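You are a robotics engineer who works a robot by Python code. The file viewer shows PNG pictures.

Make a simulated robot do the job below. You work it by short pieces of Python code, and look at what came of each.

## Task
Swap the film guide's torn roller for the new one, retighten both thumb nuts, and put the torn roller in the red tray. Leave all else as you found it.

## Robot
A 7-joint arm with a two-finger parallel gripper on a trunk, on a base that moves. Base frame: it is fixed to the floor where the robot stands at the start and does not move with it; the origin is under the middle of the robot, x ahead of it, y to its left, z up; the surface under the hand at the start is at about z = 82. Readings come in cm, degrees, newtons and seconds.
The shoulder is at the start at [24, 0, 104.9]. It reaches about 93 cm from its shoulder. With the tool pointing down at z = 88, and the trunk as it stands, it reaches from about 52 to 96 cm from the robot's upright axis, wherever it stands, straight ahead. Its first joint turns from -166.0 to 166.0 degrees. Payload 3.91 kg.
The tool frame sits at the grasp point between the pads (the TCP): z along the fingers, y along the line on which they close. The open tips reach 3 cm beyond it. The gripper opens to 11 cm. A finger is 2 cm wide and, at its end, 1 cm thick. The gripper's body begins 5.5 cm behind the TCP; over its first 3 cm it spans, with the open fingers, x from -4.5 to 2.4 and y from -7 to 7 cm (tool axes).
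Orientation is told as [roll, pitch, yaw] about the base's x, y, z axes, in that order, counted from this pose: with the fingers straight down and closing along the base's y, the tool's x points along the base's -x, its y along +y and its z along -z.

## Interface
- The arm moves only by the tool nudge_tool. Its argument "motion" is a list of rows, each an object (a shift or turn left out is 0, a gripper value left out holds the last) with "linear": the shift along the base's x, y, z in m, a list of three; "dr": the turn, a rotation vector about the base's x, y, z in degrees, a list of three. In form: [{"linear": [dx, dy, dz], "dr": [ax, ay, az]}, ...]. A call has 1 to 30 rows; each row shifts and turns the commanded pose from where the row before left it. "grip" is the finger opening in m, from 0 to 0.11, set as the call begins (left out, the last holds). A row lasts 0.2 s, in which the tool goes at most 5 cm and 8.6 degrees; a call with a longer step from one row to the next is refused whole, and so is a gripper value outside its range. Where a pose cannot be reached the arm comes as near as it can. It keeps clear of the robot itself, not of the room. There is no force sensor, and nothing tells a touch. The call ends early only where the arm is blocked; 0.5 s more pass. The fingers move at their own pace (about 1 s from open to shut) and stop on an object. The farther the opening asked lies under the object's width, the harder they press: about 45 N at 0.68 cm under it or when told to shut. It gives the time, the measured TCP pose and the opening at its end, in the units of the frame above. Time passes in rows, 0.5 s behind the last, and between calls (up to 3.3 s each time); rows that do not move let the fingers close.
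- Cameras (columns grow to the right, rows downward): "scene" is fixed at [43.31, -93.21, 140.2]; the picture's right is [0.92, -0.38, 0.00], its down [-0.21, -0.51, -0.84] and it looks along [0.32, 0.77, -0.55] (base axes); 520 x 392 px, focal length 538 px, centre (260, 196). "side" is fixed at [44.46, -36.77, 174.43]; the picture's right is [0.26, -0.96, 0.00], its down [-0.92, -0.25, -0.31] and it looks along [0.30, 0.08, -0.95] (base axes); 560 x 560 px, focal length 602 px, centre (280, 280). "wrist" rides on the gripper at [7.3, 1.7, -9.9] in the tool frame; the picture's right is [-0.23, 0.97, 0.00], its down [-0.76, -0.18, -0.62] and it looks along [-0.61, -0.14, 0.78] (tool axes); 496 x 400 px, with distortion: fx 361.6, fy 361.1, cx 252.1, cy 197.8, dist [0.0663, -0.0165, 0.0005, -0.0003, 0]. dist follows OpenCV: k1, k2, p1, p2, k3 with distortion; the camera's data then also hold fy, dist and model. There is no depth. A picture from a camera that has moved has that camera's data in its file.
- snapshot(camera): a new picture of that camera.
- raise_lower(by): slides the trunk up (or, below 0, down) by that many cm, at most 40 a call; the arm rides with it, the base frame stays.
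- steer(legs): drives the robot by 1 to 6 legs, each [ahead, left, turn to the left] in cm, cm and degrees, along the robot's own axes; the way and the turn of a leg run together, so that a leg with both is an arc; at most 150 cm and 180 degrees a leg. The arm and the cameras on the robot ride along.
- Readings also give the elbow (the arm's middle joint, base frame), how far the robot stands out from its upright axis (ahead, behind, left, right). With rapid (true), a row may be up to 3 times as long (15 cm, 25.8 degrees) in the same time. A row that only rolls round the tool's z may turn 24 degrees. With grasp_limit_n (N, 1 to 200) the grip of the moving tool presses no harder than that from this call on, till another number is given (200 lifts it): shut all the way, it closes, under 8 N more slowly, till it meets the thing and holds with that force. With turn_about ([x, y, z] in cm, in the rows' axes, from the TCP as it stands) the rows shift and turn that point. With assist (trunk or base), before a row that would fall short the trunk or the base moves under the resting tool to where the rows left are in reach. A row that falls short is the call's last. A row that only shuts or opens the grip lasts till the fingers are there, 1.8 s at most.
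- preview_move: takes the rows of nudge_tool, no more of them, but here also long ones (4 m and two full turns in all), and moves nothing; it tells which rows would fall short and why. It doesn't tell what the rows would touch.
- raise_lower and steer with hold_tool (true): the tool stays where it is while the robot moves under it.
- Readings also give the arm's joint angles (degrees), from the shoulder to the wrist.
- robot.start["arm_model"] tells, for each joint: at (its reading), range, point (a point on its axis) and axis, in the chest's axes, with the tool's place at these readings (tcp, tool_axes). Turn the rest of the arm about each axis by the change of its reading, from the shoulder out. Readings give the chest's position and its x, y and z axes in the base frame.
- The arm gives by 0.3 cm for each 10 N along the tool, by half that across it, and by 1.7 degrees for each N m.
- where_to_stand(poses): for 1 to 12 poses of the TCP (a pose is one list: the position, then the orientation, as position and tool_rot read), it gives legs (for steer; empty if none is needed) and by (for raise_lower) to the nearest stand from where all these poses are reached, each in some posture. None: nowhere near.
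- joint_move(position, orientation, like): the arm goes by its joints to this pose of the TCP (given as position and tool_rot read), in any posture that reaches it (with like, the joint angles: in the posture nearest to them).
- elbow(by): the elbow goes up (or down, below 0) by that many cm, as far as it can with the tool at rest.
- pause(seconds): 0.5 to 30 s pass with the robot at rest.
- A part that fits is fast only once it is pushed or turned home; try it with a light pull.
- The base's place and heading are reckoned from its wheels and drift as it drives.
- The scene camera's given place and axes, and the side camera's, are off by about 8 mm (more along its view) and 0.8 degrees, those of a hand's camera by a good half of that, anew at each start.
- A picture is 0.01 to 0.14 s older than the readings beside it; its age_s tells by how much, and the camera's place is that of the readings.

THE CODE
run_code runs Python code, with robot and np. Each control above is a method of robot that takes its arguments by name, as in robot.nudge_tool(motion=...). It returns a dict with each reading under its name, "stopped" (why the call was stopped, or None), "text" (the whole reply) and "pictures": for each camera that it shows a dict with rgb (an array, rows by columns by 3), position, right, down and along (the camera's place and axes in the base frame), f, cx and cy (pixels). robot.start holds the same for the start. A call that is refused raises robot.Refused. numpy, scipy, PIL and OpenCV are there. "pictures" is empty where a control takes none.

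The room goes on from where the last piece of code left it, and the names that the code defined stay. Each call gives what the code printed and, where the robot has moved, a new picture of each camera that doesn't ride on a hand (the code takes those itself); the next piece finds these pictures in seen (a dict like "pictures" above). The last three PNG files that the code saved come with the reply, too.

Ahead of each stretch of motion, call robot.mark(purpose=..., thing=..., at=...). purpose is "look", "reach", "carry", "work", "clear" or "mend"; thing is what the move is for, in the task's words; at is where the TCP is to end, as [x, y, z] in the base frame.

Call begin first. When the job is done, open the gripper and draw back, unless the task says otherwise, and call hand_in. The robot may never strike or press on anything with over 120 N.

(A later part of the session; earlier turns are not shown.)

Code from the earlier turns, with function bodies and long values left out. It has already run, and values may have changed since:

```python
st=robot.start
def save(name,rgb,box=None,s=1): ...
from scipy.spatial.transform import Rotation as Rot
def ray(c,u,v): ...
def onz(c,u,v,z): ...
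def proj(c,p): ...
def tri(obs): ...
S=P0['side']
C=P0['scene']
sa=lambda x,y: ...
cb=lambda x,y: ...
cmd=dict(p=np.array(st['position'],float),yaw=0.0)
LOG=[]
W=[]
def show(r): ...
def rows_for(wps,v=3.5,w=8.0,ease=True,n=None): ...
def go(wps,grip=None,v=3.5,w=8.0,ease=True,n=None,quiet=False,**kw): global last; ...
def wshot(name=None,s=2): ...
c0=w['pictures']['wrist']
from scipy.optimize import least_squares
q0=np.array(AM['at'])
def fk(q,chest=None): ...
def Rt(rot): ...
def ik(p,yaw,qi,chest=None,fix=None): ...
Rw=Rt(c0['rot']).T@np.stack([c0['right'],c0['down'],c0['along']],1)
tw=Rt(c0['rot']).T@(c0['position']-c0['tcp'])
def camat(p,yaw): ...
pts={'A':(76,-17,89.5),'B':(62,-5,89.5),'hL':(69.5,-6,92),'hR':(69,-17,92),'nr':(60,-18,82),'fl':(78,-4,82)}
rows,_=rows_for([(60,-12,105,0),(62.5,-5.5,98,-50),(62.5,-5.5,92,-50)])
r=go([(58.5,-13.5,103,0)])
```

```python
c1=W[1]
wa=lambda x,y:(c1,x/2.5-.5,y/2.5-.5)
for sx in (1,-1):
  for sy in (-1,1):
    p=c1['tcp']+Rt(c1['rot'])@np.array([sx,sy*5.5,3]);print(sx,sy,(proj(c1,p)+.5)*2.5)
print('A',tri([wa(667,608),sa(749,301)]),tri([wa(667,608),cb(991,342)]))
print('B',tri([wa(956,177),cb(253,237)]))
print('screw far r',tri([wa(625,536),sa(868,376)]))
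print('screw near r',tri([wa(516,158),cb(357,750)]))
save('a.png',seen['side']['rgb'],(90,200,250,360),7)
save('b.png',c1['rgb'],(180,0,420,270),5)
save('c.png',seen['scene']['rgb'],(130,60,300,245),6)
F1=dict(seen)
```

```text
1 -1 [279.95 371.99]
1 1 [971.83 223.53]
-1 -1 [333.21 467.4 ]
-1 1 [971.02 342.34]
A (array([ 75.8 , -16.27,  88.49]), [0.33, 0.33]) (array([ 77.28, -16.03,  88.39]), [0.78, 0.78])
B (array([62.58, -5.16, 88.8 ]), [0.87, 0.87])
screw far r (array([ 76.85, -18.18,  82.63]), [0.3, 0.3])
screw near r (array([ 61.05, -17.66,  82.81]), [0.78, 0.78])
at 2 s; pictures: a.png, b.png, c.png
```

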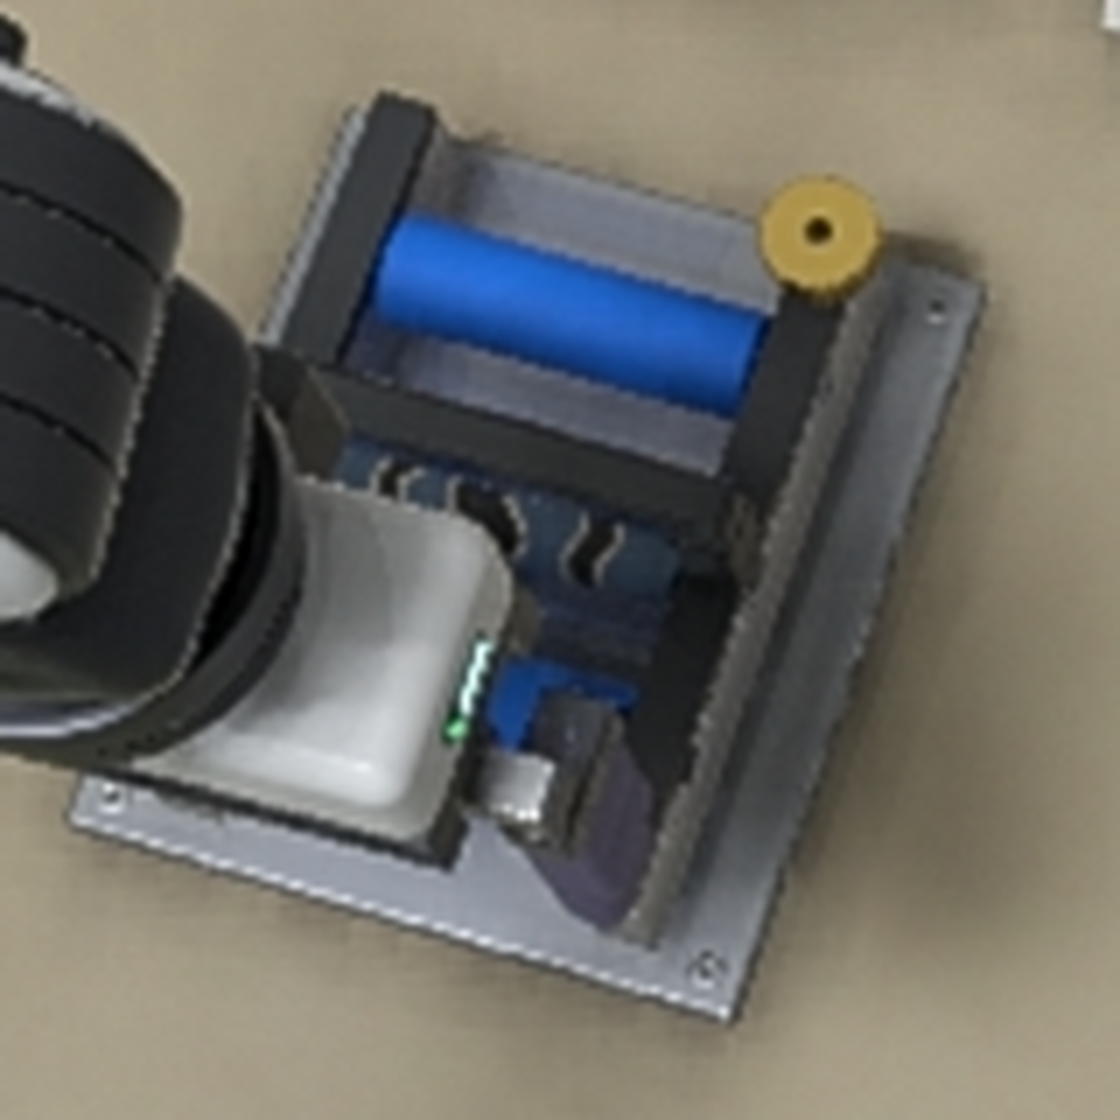

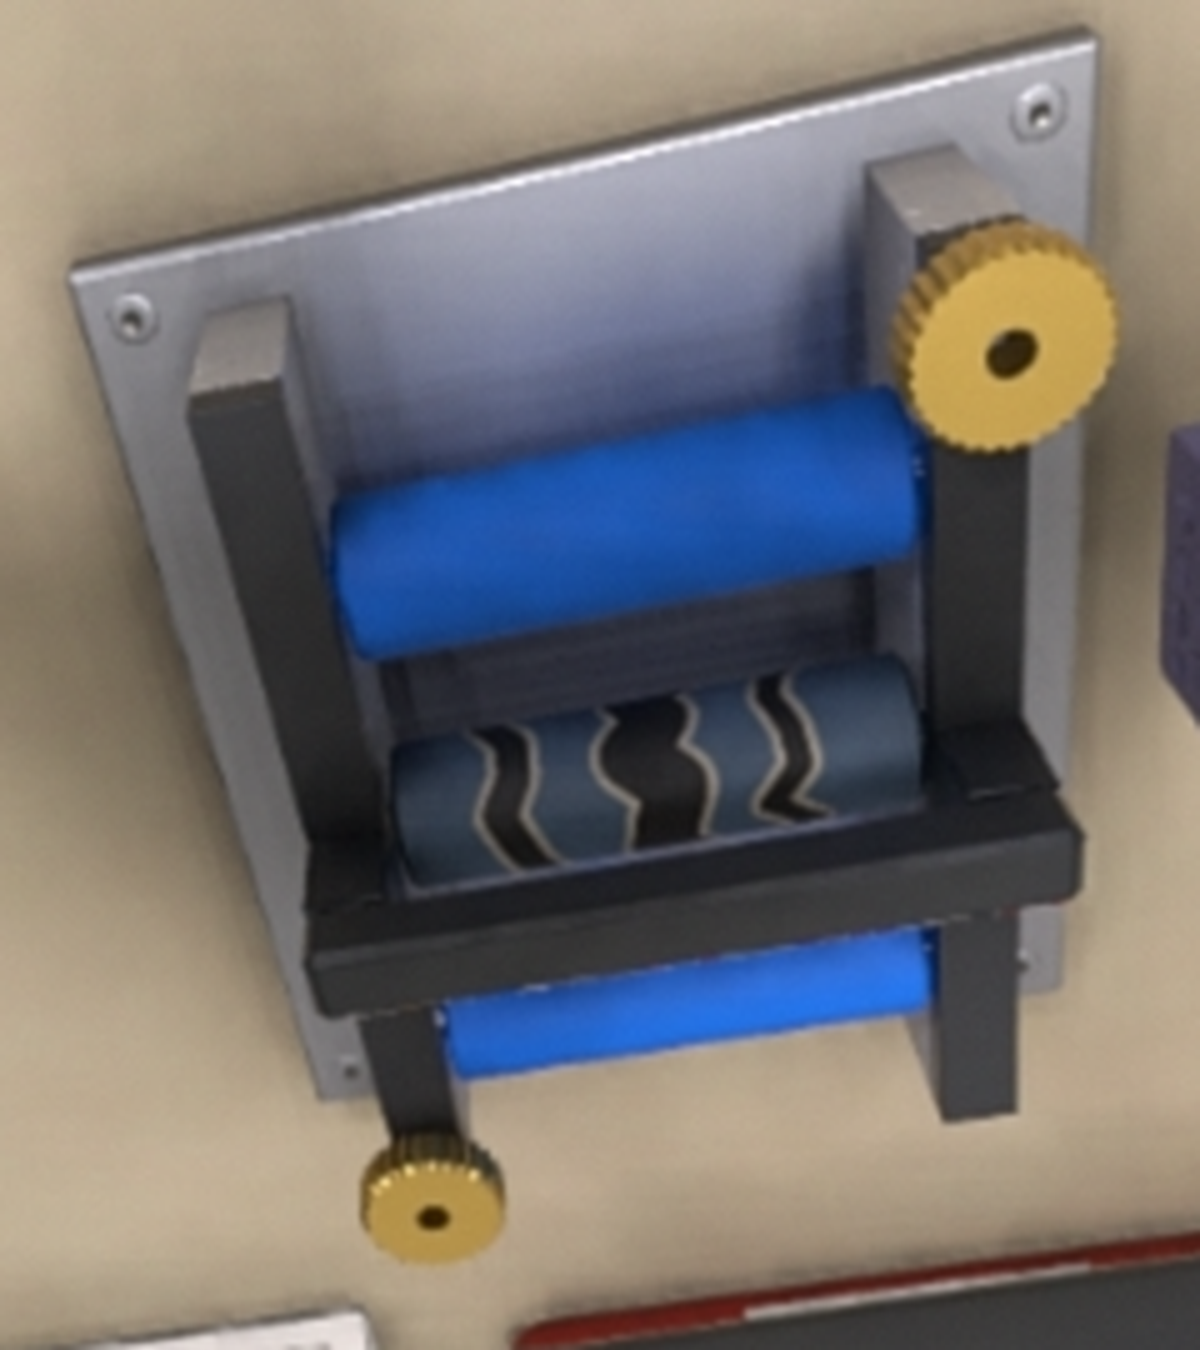

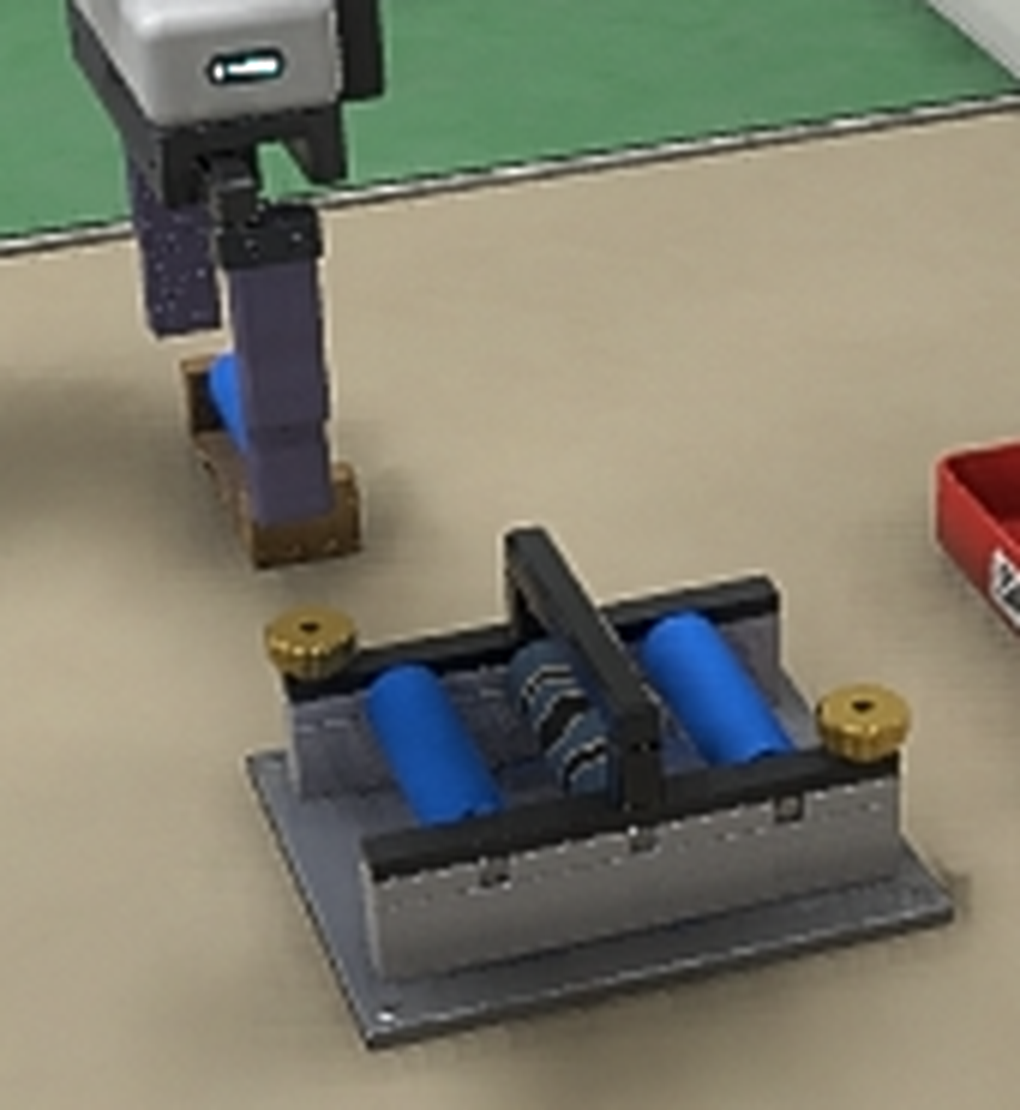

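```python
def adj(c,x):
    d=dict(c);M=np.stack([c['right'],c['down'],c['along']],1)
    M2=M@Rot.from_rotvec(np.radians(x[3:6])).as_matrix()
    d.update(position=c['position']+M@x[:3],right=M2[:,0],down=M2[:,1],along=M2[:,2]);return d
OBS=[] # (camkey, pointname, u, v, sigma)
def ob(k,name,x,y,s=1,x0=0,y0=0,sig=.5): OBS.append((k,name,x0+x/s-.5,y0+y/s-.5,sig))
TOOLOBS=[] # (camkey, tcp, rot, gap, sx, sy, outer, u, v, sigma)
def tob(k,c,sx,sy,out,x,y,s=1,x0=0,y0=0,sig=1.): TOOLOBS.append((k,c['tcp'],c['rot'],c['gap'],sx,sy,out,x0+x/s-.5,y0+y/s-.5,sig))
for n,x,y in [('A',433,1217),('B',1012,353),('sNR',132,319),('sNL',1040,112),('sFR',350,1072),('pNR',70,272),('pNL',1097,40),('rFLo',1017,1110),('rFLi',945,1119),('rNRo',189,412),('rNRi',280,399)]: ob(1,n,x,y,5,180,0,.5 if n[0] in'ABs' else 1)
for n,x,y in [('A',818,231),('sNR',708,966),('sNL',112,795),('sFR',936,306),('pNR',732,1019),('pNL',68,820),('rFLo',381,91),('rFLi',427,103),('pFR',985,285)]: ob('side',n,x,y,7,90,200,.4 if n[0] in'ABs' else .8)
for n,x,y in [('A',991,342),('B',253,237),('sNR',357,750),('pNR',333,784),('pNL',168,410),('pFR',1110,607),('rFLo',858,168),('rFLi',874,187),('rNRo',335,549),('rNRi',321,520)]: ob('scene',n,x,y,8,150,135,.4 if n[0] in'ABs' else .8)
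for sx,sy,x,y in [(1,-1,311,375),(-1,-1,361,467),(1,1,1036,217),(-1,1,1031,333)]: tob(1,c1,sx,sy,0,x,y,2.5)
for sx,sy,out,x,y in [(1,1,0,153,337),(-1,1,0,220,329),(1,-1,1,257,526),(-1,-1,1,331,514)]: tob('scene',c1,sx,sy,out,x,y,6,130,60,1.)
PTS={}
def getcam(k,X=None):
    X=XC if X is None else X
    if k=='scene': return adj(C,X[6:12])
    if k=='side': return adj(S,X[12:18])
    return adj(W[k],X[:6])
XC=np.zeros(20)
EXTRA=[]
def BA(verbose=True):
    global XC
    names=sorted({o[1] for o in OBS if sum(p[1]==o[1] for p in OBS)>1})
    for n in names:
        if n not in PTS: PTS[n]=tri([(getcam(o[0]),o[2],o[3]) for o in OBS if o[1]==n])[0]
    O=[o for o in OBS if o[1] in names]; ks={o[0] for o in O}|{o[0] for o in TOOLOBS}
    wk=sorted(k for k in ks if not isinstance(k,str)); n0=20+3*len(names)
    def f(x):
        cams={k:getcam(k,x) for k in ks};P={n:x[20+3*i:23+3*i] for i,n in enumerate(names)};e=[]
        c2=dict(cams)
        for i,k in enumerate(wk): c2[k]=adj(cams[k],x[n0+6*i:n0+6*i+6])
        for k,n,u,v,s in O: e+=list((proj(c2[k],P[n])-[u,v])/s)
        for k,t,ro,g,sx,sy,out,u,v,s in TOOLOBS:
            e+=list((proj(cams[k],t+Rt(ro)@np.array([sx*(1+x[18]),sy*(g/2+out*.9),3+x[19]]))-[u,v])/s)
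        e+=list(x[:20]/np.array([.5]*3+[.5]*3+([.8,.8,1.5]+[.8]*3)*2+[.08,.08]))
        e+=list(x[n0:]/np.tile([.03]*3+[.07]*3,len(wk)))
        for fn in EXTRA: e+=list(np.atleast_1d(fn(P)))
        return np.array(e)
    s=least_squares(f,np.r_[XC,np.concatenate([PTS[n] for n in names]),np.zeros(6*len(wk))],loss='soft_l1',f_scale=2)
    XC=s.x[:20];cov=np.linalg.inv(s.jac.T@s.jac);sd=np.sqrt(np.diag(cov))
    for i,n in enumerate(names):
        PTS[n]=s.x[20+3*i:23+3*i]
        if verbose: print(n,PTS[n],'+-',sd[20+3*i:23+3*i])
    print('cams',XC[:6],XC[6:12],XC[12:18],XC[18:],'rms',np.sqrt(np.mean(s.fun**2)))
    for i,o in enumerate(O):
        if np.abs(s.fun[2*i:2*i+2]).max()>2.5: print('  res',o[:2],s.fun[2*i:2*i+2])
    for i,o in enumerate(TOOLOBS):
        j=i+len(O)
        if np.abs(s.fun[2*j:2*j+2]).max()>2: print('  toolres',o[0],o[4:7],s.fun[2*j:2*j+2])
EXTRA.append(lambda P:[(P['A'][2]-P['B'][2])/.03,(P['sNR'][2]-P['sNL'][2])/.03,(P['sNR'][2]-P['sFR'][2])/.03])
BA()
```

```text
A [ 75.76 -16.7   88.55] +- [0.24 0.14 0.23]
B [61.72 -6.03 88.56] +- [0.11 0.13 0.23]
pFR [ 77.58 -19.54  82.71] +- [0.31 0.23 0.39]
pNL [59.86 -3.3  82.68] +- [0.15 0.22 0.4 ]
pNR [ 59.47 -19.02  82.52] +- [0.14 0.14 0.31]
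rFLi [76.88 -6.97 87.08] +- [0.29 0.19 0.32]
rFLo [76.98 -5.7  86.98] +- [0.3  0.2  0.32]
rNRi [ 60.58 -15.67  87.05] +- [0.13 0.11 0.26]
rNRo [ 60.46 -16.97  87.11] +- [0.13 0.11 0.26]
sFR [ 76.79 -18.59  82.72] +- [0.28 0.17 0.28]
sNL [60.64 -4.09 82.72] +- [0.13 0.18 0.28]
sNR [ 60.33 -18.23  82.72] +- [0.13 0.12 0.28]
cams [-0.69 -0.03  0.57  0.02  0.02  0.19] [-0.52 -0.1   1.79 -0.68 -0.59 -0.11] [-0.1   0.02 -0.31  0.06  0.2   0.13] [-0.06 -0.01] rms 0.34345284075922994
at 2 s; pictures: none, as the robot has not moved
```

```python
OFF=np.array([.13,0,0])
cmd['p']=cmd['p']+OFF   # commanded pose as it reads
robot.mark(purpose='reach',thing='near thumb nut',at=[61.7,-6.0,90.7])
r=go([(61.7,-6.0,95.5,-55)],grip=5)
print(r['text'])
c=wshot('a.png',2.5)
cc=getcam(len(W)-1)
print({n:((proj(cc,p)+.5)*2.5).round().tolist() for n,p in PTS.items()})
save('b.png',seen['scene']['rgb'],(130,60,300,245),6)
```

```text
t 4.3 pos [61.7, -6.02, 95.65] rot [-0.1, 0.0, -55.2] gap 4.97 q [-53.8, 95.6, 74.5, 124.5, 76.4, 99.4, 162.4] elb [48.13, 27.07, 109.42] stopped None
clock: 4.3
position: [61.7, -6.02, 95.65]
tool_rot: [-0.1, 0.0, -55.2]
finger_gap: 4.97
joint angles: [-53.8, 95.6, 74.5, 124.5, 76.4, 99.4, 162.4]
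elbow: [48.13, 27.07, 109.42]
joints allow a turn about the tool's z of: [10.0, -340.0]
trunk travel left (down, up): [-56.4, 11.9]
robot x, y, heading: [-0.16, -0.02, -0.2]
stands out: [67.7, 34.0, 34.0, 34.0]
chest position: [13.95, 0.01, 104.91]
chest axes: [[1.0, 0.0, 0.0], [0.0, 1.0, 0.0], [0.0, 0.0, 1.0]]
W 2
{'A': [961.0, 741.0], 'B': [662.0, 259.0], 'pFR': [912.0, 663.0], 'pNL': [625.0, 5.0], 'pNR': [436.0, 510.0], 'rFLi': [1215.0, 478.0], 'rFLo': [1257.0, 438.0], 'rNRi': [479.0, 540.0], 'rNRo': [461.0, 574.0], 'sFR': [907.0, 642.0], 'sNL': [644.0, 57.0], 'sNR': [467.0, 504.0]}
at 4 s; pictures: scene, side, a.png, b.png
```

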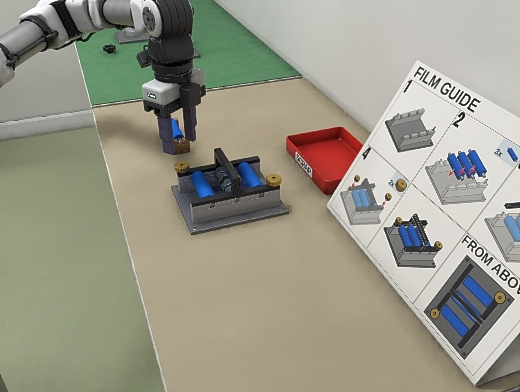

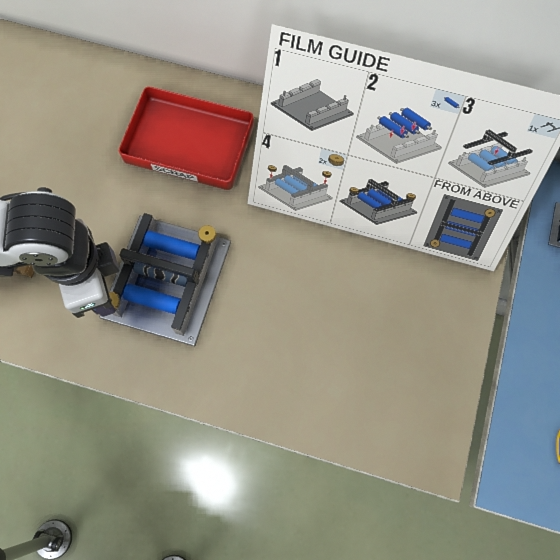

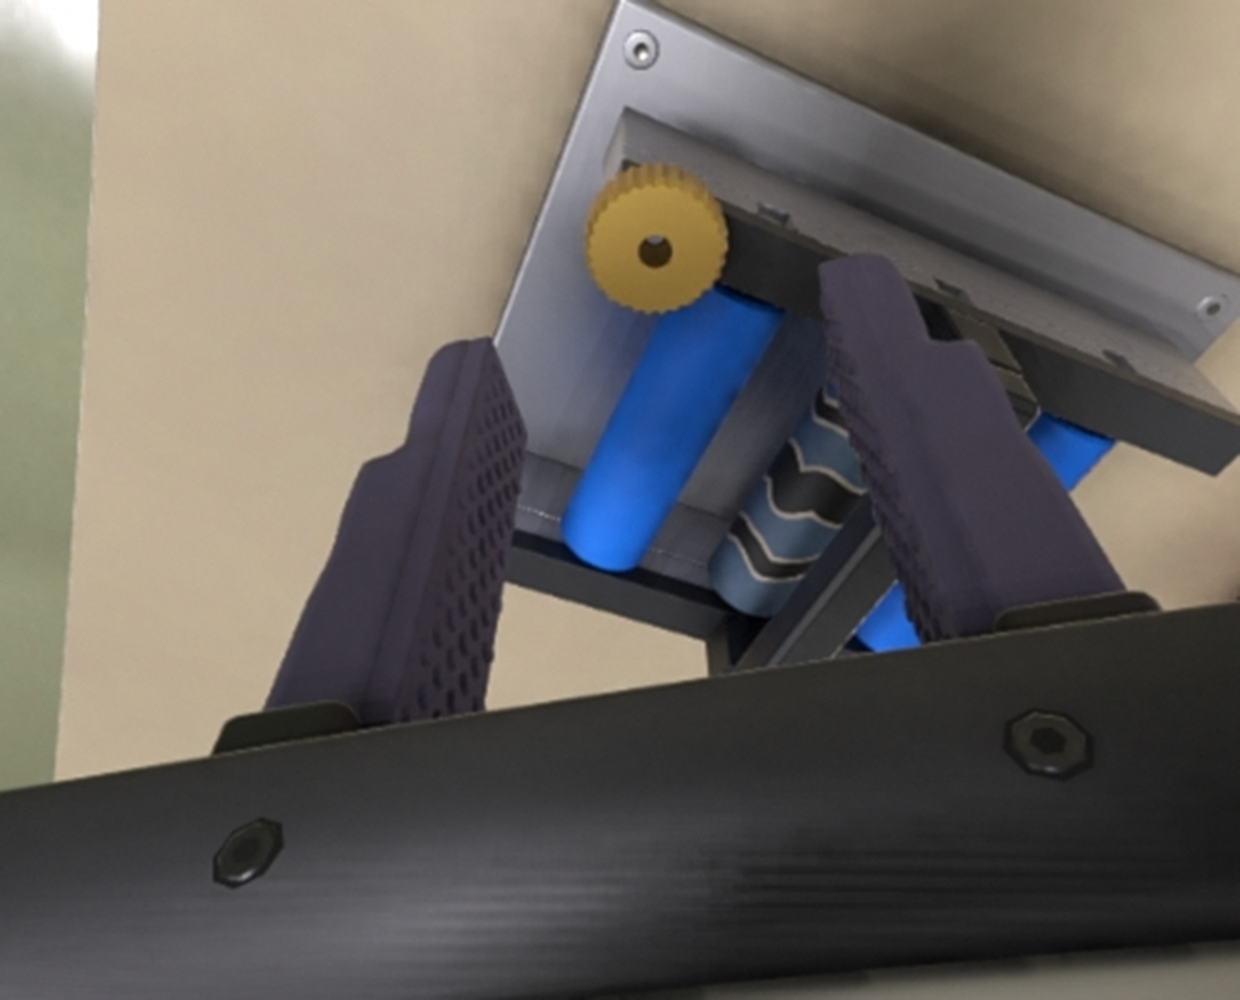

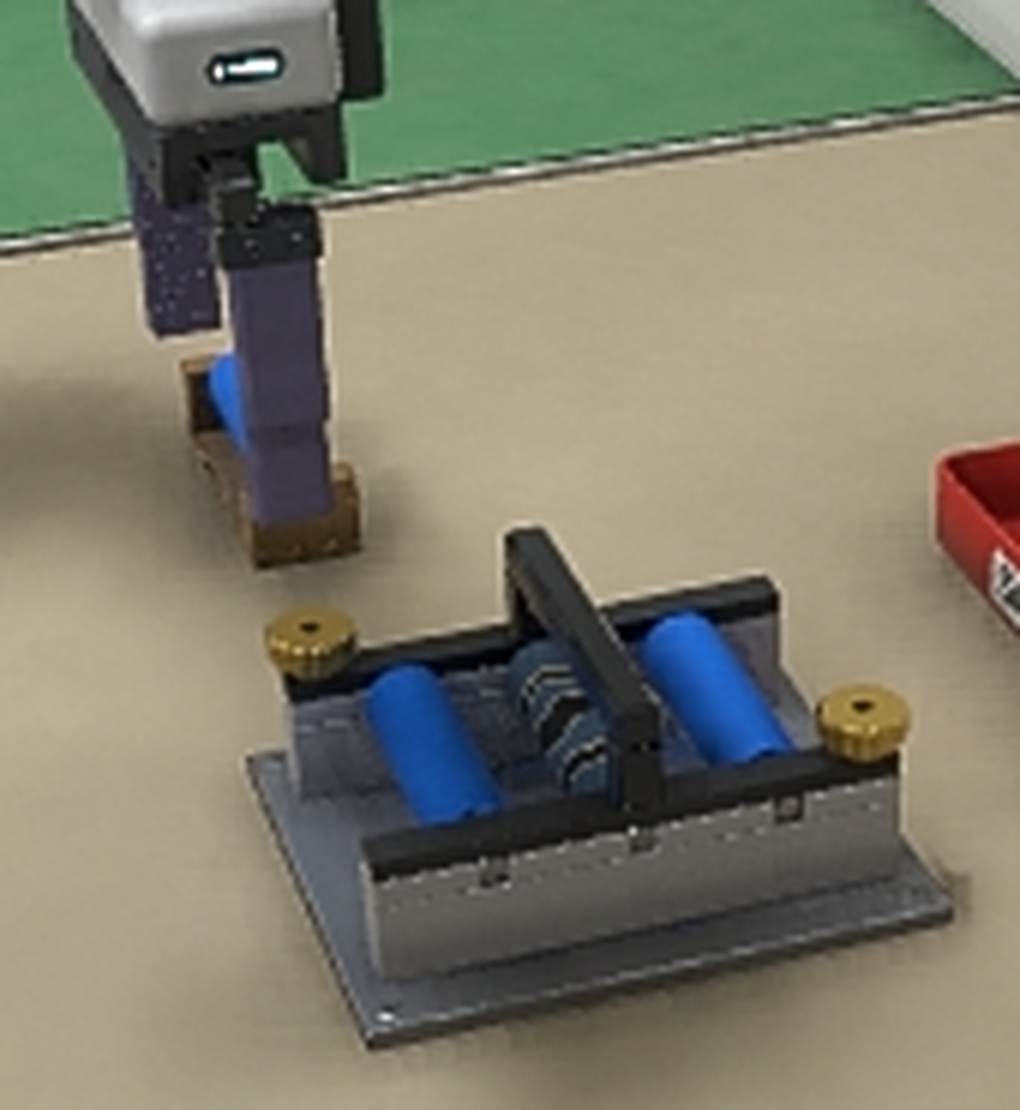

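```python
F2=dict(seen)
save('a.png',W[2]['rgb'],(180,0,360,180),7)
save('b.png',F2['side']['rgb'],(90,200,250,360),7)
save('c.png',F2['scene']['rgb'],(130,80,300,245),7)
```

```text
at 4 s; pictures: a.png, b.png, c.png
```

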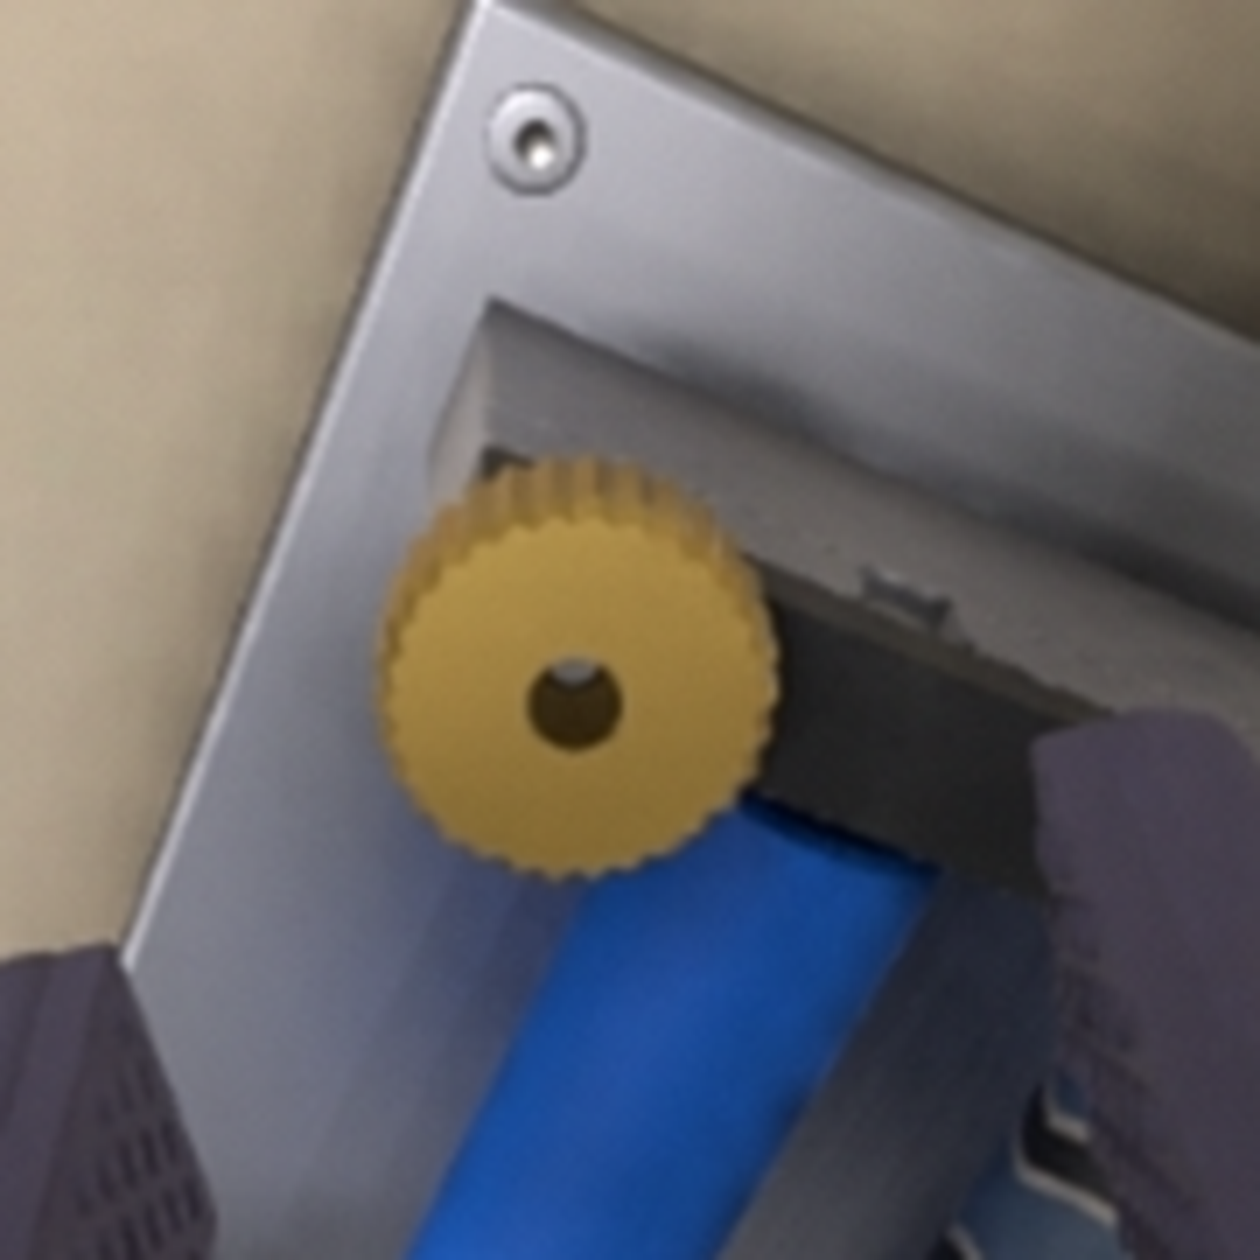

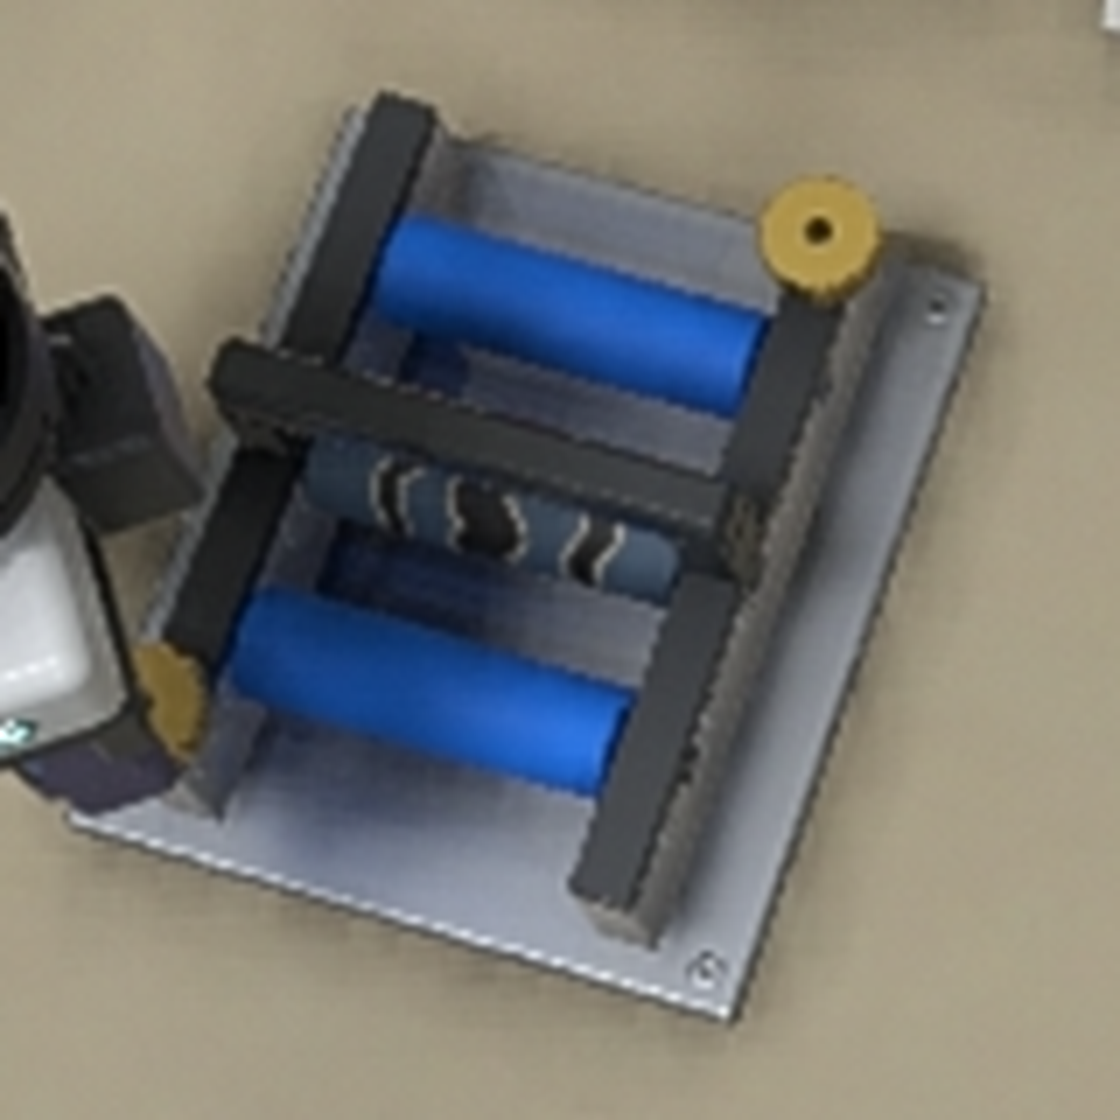

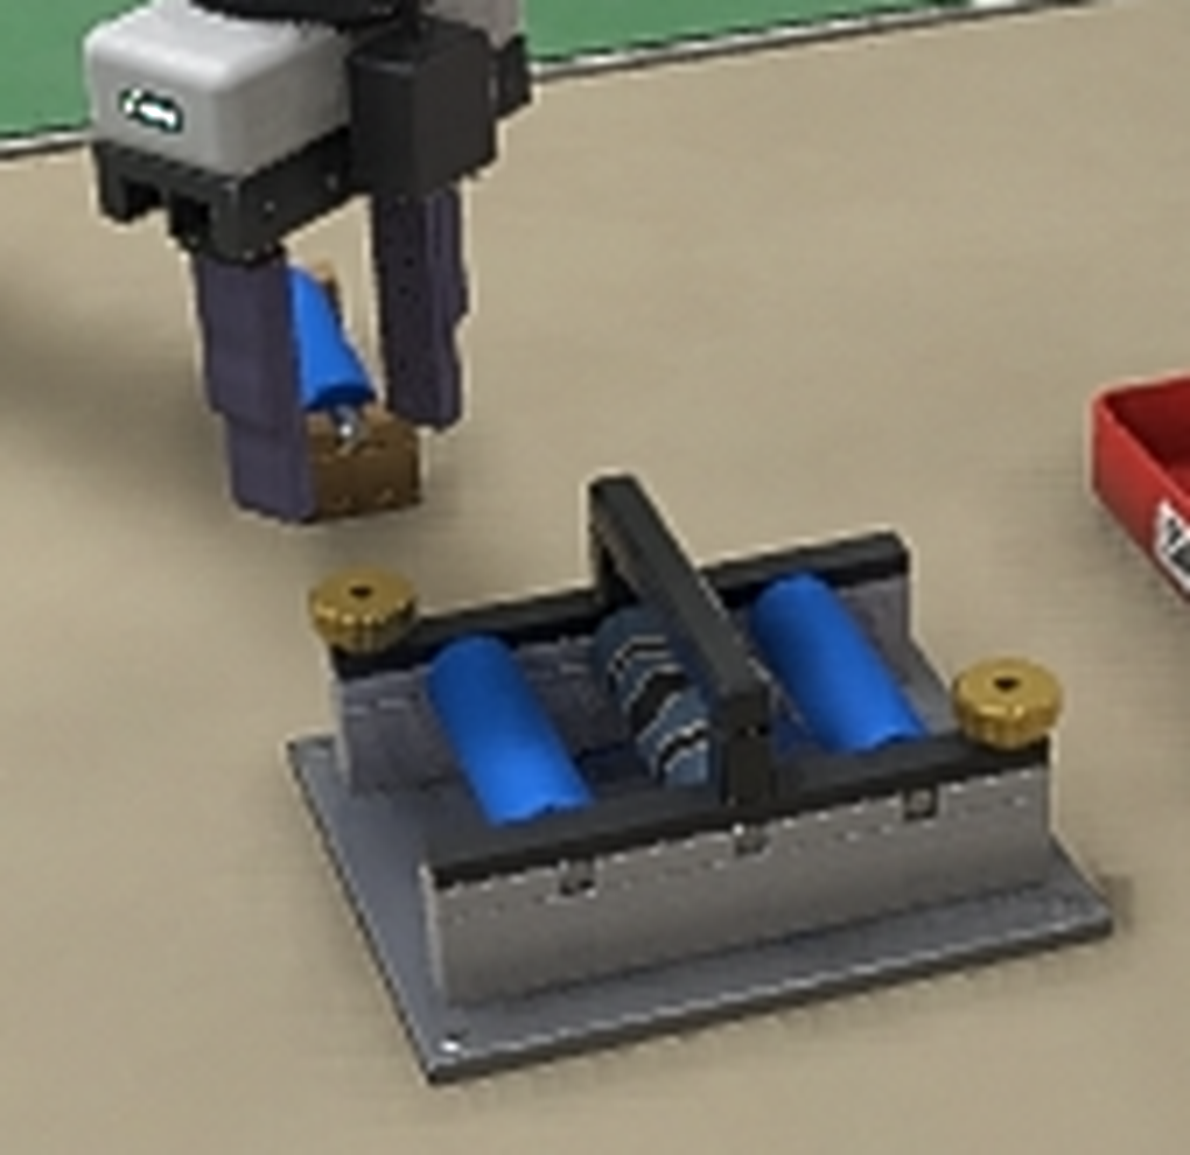

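```python
for c in W: print(Rt(c['rot']).T@(c['position']-c['tcp']), c['position'], c['tcp'])
for r in [st]+LOG: print(r['position'], fk(np.array(r['joint angles']),[14,0,104.85])[0], np.array(r['position'])-np.array(r['chest position'])+[14,0,104.85])
for n,x,y in [('B',575,704),('sNL',535,143),('wNLo',493,298)]: ob(2,n,x,y,7,180,0,.4)
for n,x,y in [('rFLi',1217,475),('sFL',1212,307)]: ob(2,n,x,y,2.5,0,0,.8)
ob(1,'sFL',1022,962,5,180,0,1.);ob(1,'wNLo',955,145,5,180,0,1.)
for n,x,y in [('rNRi',570,885),('rNRo',622,905)]: ob('side',n,x,y,7,90,200,.8)
c2=W[2]
for sx,sy,x,y in [(1,-1,491,337),(-1,-1,528,435),(1,1,820,265)]: tob(2,c2,sx,sy,0,x,y,2.5)
BA()
cc=getcam(2)
B=PTS['B']
rim=[onz(cc,180+x/7-.5,y/7-.5,B[2]) for x,y in [(383,705),(778,690),(575,880),(575,520)]]
print([np.linalg.norm(p[:2]-B[:2]) for p in rim],rim)
for dz in (.6,.8,1.,1.2): 
    d=(cc['position']-B)[:2];d/=np.linalg.norm(d)
    print(dz,(proj(cc,B+[1.4*d[0],1.4*d[1],-dz])+.5-[180,0])*7)
```

```text
[ 7.22  1.82 -9.99] [ 40.51 -32.43 111.15] [ 47.73 -34.25 101.16]
[ 7.21  1.88 -9.93] [ 51.44 -11.56 112.93] [ 58.65 -13.46 103.  ]
[ 7.45  1.81 -9.89] [ 58.95   1.14 105.54] [61.7  -6.02 95.65]
[47.73, -34.25, 101.16] [ 47.81 -34.21 101.15] [ 47.66 -34.11 101.19]
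[58.65, -13.46, 103.0] [ 58.59 -13.41 103.06] [ 58.57 -13.32 103.07]
[61.7, -6.02, 95.65] [61.7  -5.91 95.51] [61.75 -6.03 95.59]
A [ 75.74 -16.59  88.56] +- [0.12 0.1  0.14]
B [61.64 -6.   88.56] +- [0.05 0.05 0.14]
pFR [ 77.59 -19.41  82.71] +- [0.2  0.2  0.32]
pNL [59.79 -3.29 82.69] +- [0.1  0.13 0.3 ]
pNR [ 59.48 -19.    82.55] +- [0.1  0.11 0.22]
rFLi [76.87 -6.84 87.09] +- [0.14 0.09 0.18]
rFLo [76.92 -5.59 86.96] +- [0.18 0.13 0.25]
rNRi [ 60.58 -15.65  87.06] +- [0.09 0.09 0.2 ]
rNRo [ 60.46 -16.93  87.15] +- [0.09 0.09 0.2 ]
sFL [77.05 -4.3  82.71] +- [0.23 0.1  0.32]
sFR [ 76.78 -18.47  82.73] +- [0.14 0.12 0.17]
sNL [60.58 -4.08 82.73] +- [0.06 0.06 0.17]
sNR [ 60.34 -18.21  82.73] +- [0.07 0.09 0.16]
wNLo [60.7  -5.29 82.71] +- [0.06 0.07 0.22]
cams [-0.66  0.06  0.6   0.13  0.09 -0.14] [-0.27 -0.13  1.93 -0.66 -0.77 -0.27] [-0.06 -0.13 -0.18  0.02  0.13 -0.17] [-0.04 -0.01] rms 0.7513280699021644
  toolres 1 (1, -1, 0) [-1.33 -3.38]
  toolres 1 (1, 1, 0) [-0.4  -2.11]
  toolres 2 (1, -1, 0) [1.93 2.02]
  toolres 2 (-1, -1, 0) [1.58 2.61]
  toolres 2 (1, 1, 0) [-0.37  3.95]
[np.float64(1.3573796153226418), np.float64(1.3466232314533213), np.float64(1.2806773583420683), np.float64(1.2952963648933076)] [array([60.37, -6.48, 88.56]), array([62.83, -5.37, 88.56]), array([62.1 , -7.19, 88.56]), array([61.09, -4.82, 88.56])]
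0.6 [569.02 471.91]
0.8 [568.51 461.65]
1.0 [568.01 451.57]
1.2 [567.52 441.66]
at 4 s; pictures: none, as the robot has not moved
```

```python
tw=np.array([7.3,1.75,-9.92])
U,_,Vt=np.linalg.svd(sum(Rt(c['rot']).T@np.stack([c['right'],c['down'],c['along']],1) for c in W));Rw=U@Vt
def retie(c,p,yaw,wm=.25):
    c.setdefault('tcp_m',c['tcp'].copy());c.setdefault('rot_m',c['rot'].copy())
    c['cmd']=(np.array(p,float),yaw)
    dy=(c['rot_m'][2]-yaw+180)%360-180
    c['tcp']=(1-wm)*np.array(p)+wm*c['tcp_m'];c['rot']=np.array([c['rot_m'][0]*.5,c['rot_m'][1]*.5,yaw+.5*dy])
    R=Rt(c['rot']);M=R@Rw;c.update(position=c['tcp']+R@tw,right=M[:,0],down=M[:,1],along=M[:,2])
retie(W[0],(47.86,-34.25,101.16),0);retie(W[1],(58.63,-13.5,103),0);retie(W[2],(61.7,-6,95.5),-55)
_ws=wshot
def wshot(name=None,s=2):
    c=_ws(name,s);retie(c,cmd['p'],cmd['yaw']);return c
TOOLOBS[:]=[((o[0],W[o[0]]['tcp'],W[o[0]]['rot'])+o[3:]) if o[0]!='scene' else ((o[0],W[1]['tcp'],W[1]['rot'])+o[3:]) for o in TOOLOBS]
BA()
cc=getcam(2);B=PTS['B']
rim=[onz(cc,180+x/7-.5,y/7-.5,B[2]) for x,y in [(383,705),(778,690),(575,880),(575,520)]]
print([np.linalg.norm(p[:2]-B[:2]) for p in rim])
cs=getcam('scene');A=PTS['A']
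for dz in (0,.6,.8,1.,1.2,1.5): 
    d=(cs['position']-A)[:2];d/=np.linalg.norm(d)
    print(dz,(proj(cs,A+[1.33*d[0],1.33*d[1],-dz])+.5-[255,165])*30)
ims=[robot.snapshot(camera='scene')['pictures']['scene']['rgb'].astype(float) for i in range(6)]
save('a.png',np.mean(ims,0).astype(np.uint8),(255,165,295,200),30)
```

```text
A [ 75.72 -16.75  88.53] +- [0.11 0.1  0.14]
B [61.67 -6.07 88.53] +- [0.04 0.05 0.13]
pFR [ 77.54 -19.58  82.68] +- [0.19 0.2  0.31]
pNL [59.83 -3.36 82.67] +- [0.1  0.12 0.3 ]
pNR [ 59.43 -19.06  82.51] +- [0.09 0.11 0.22]
rFLi [76.84 -7.02 87.05] +- [0.13 0.08 0.18]
rFLo [76.94 -5.76 86.95] +- [0.18 0.12 0.24]
rNRi [ 60.54 -15.72  87.03] +- [0.09 0.09 0.2 ]
rNRo [ 60.41 -17.    87.12] +- [0.09 0.09 0.2 ]
sFL [76.96 -4.49 82.76] +- [0.22 0.1  0.31]
sFR [ 76.74 -18.64  82.72] +- [0.13 0.12 0.16]
sNL [60.62 -4.15 82.72] +- [0.05 0.06 0.16]
sNR [ 60.3  -18.27  82.71] +- [0.07 0.09 0.16]
wNLo [60.75 -5.37 82.69] +- [0.06 0.07 0.22]
cams [-0.49  0.01  0.62  0.04 -0.22  0.14] [-0.47 -0.17  1.75 -0.74 -0.63 -0.08] [-0.11 -0.06 -0.18 -0.02  0.22  0.14] [-0.06 -0.01] rms 0.35615360834300125
[np.float64(1.3218445445109084), np.float64(1.3652672684264344), np.float64(1.3029102224150462), np.float64(1.2600139733908249)]
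0 [559.21 505.5 ]
0.6 [558.33 591.5 ]
0.8 [558.04 620.04]
1.0 [557.74 648.51]
1.2 [557.45 676.91]
1.5 [557.02 719.38]
at 4 s; pictures: a.png
```

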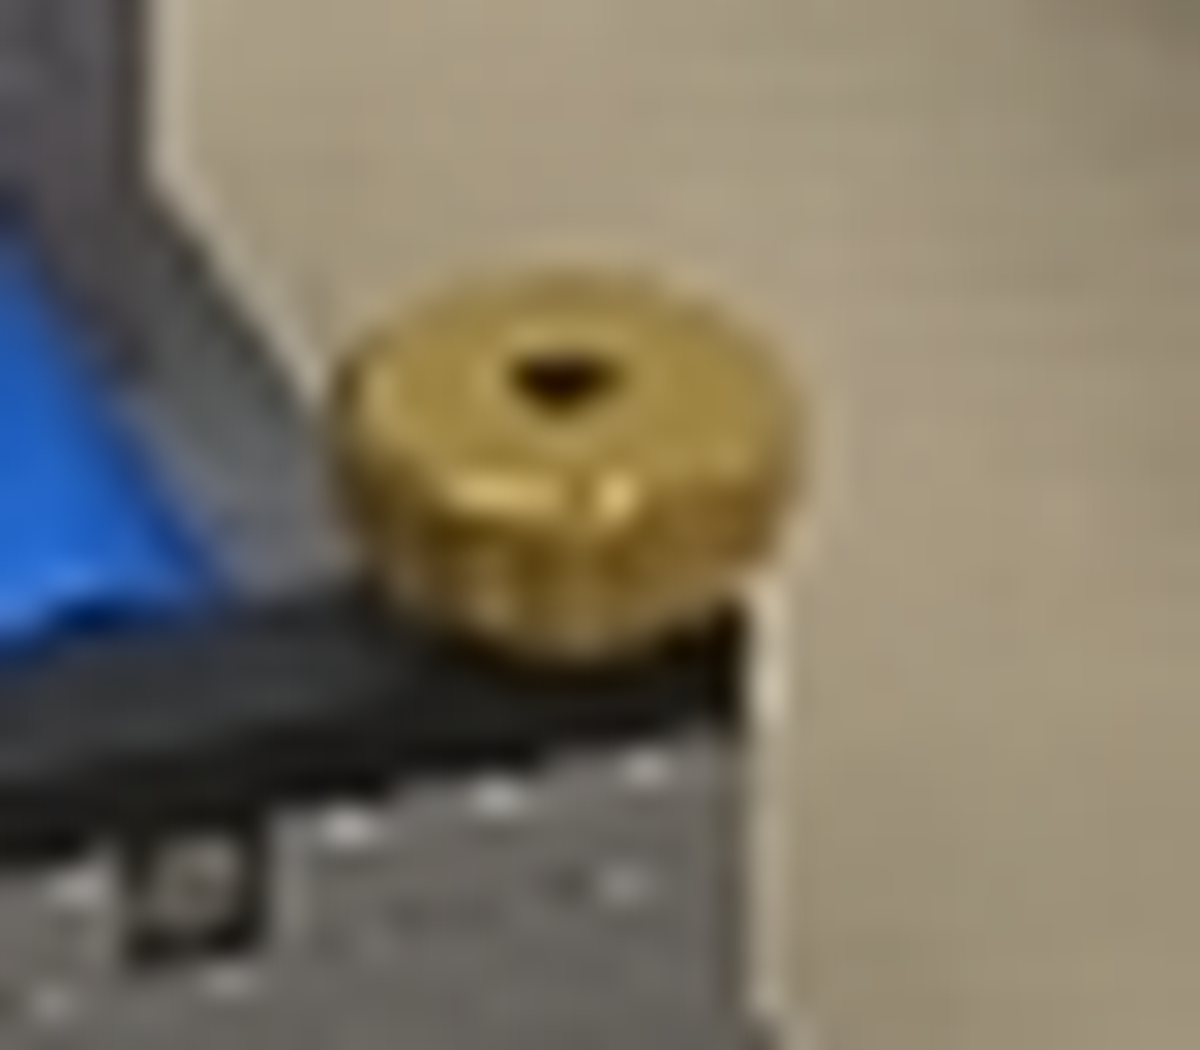

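```python
r=go([(61.67,-6.07,90.55,-55)],grip=3.8,v=2)
c=wshot('a.png',2.5)
cc=getcam(len(W)-1)
print({n:((proj(cc,p)+.5)*2.5).round().tolist() for n,p in PTS.items() if n in('B','sNL','sFL','wNLo')})
def fshot(cam,box,s,name,n=3):
    ims=[robot.snapshot(camera=cam)['pictures'][cam]['rgb'].astype(float) for i in range(n)]
    im=np.mean(ims,0).astype(np.uint8);save(name,im,box,s);return im
fshot('scene',(150,130,220,195),15,'b.png');
save('c.png',c['rgb'],(190,70,350,230),7)
```

```text
t 5.5 pos [61.84, -6.01, 90.63] rot [-0.1, 0.0, -55.2] gap 3.77 q [-54.3, 92.2, 80.8, 126.5, 82.6, 96.1, 162.3] elb [47.58, 26.92, 106.84] stopped None
W 3
{'B': [663.0, 388.0], 'sNL': [643.0, 116.0], 'sFL': [1327.0, 409.0], 'wNLo': [625.0, 181.0]}
at 6 s; pictures: scene, side, a.png, b.png, c.png
```

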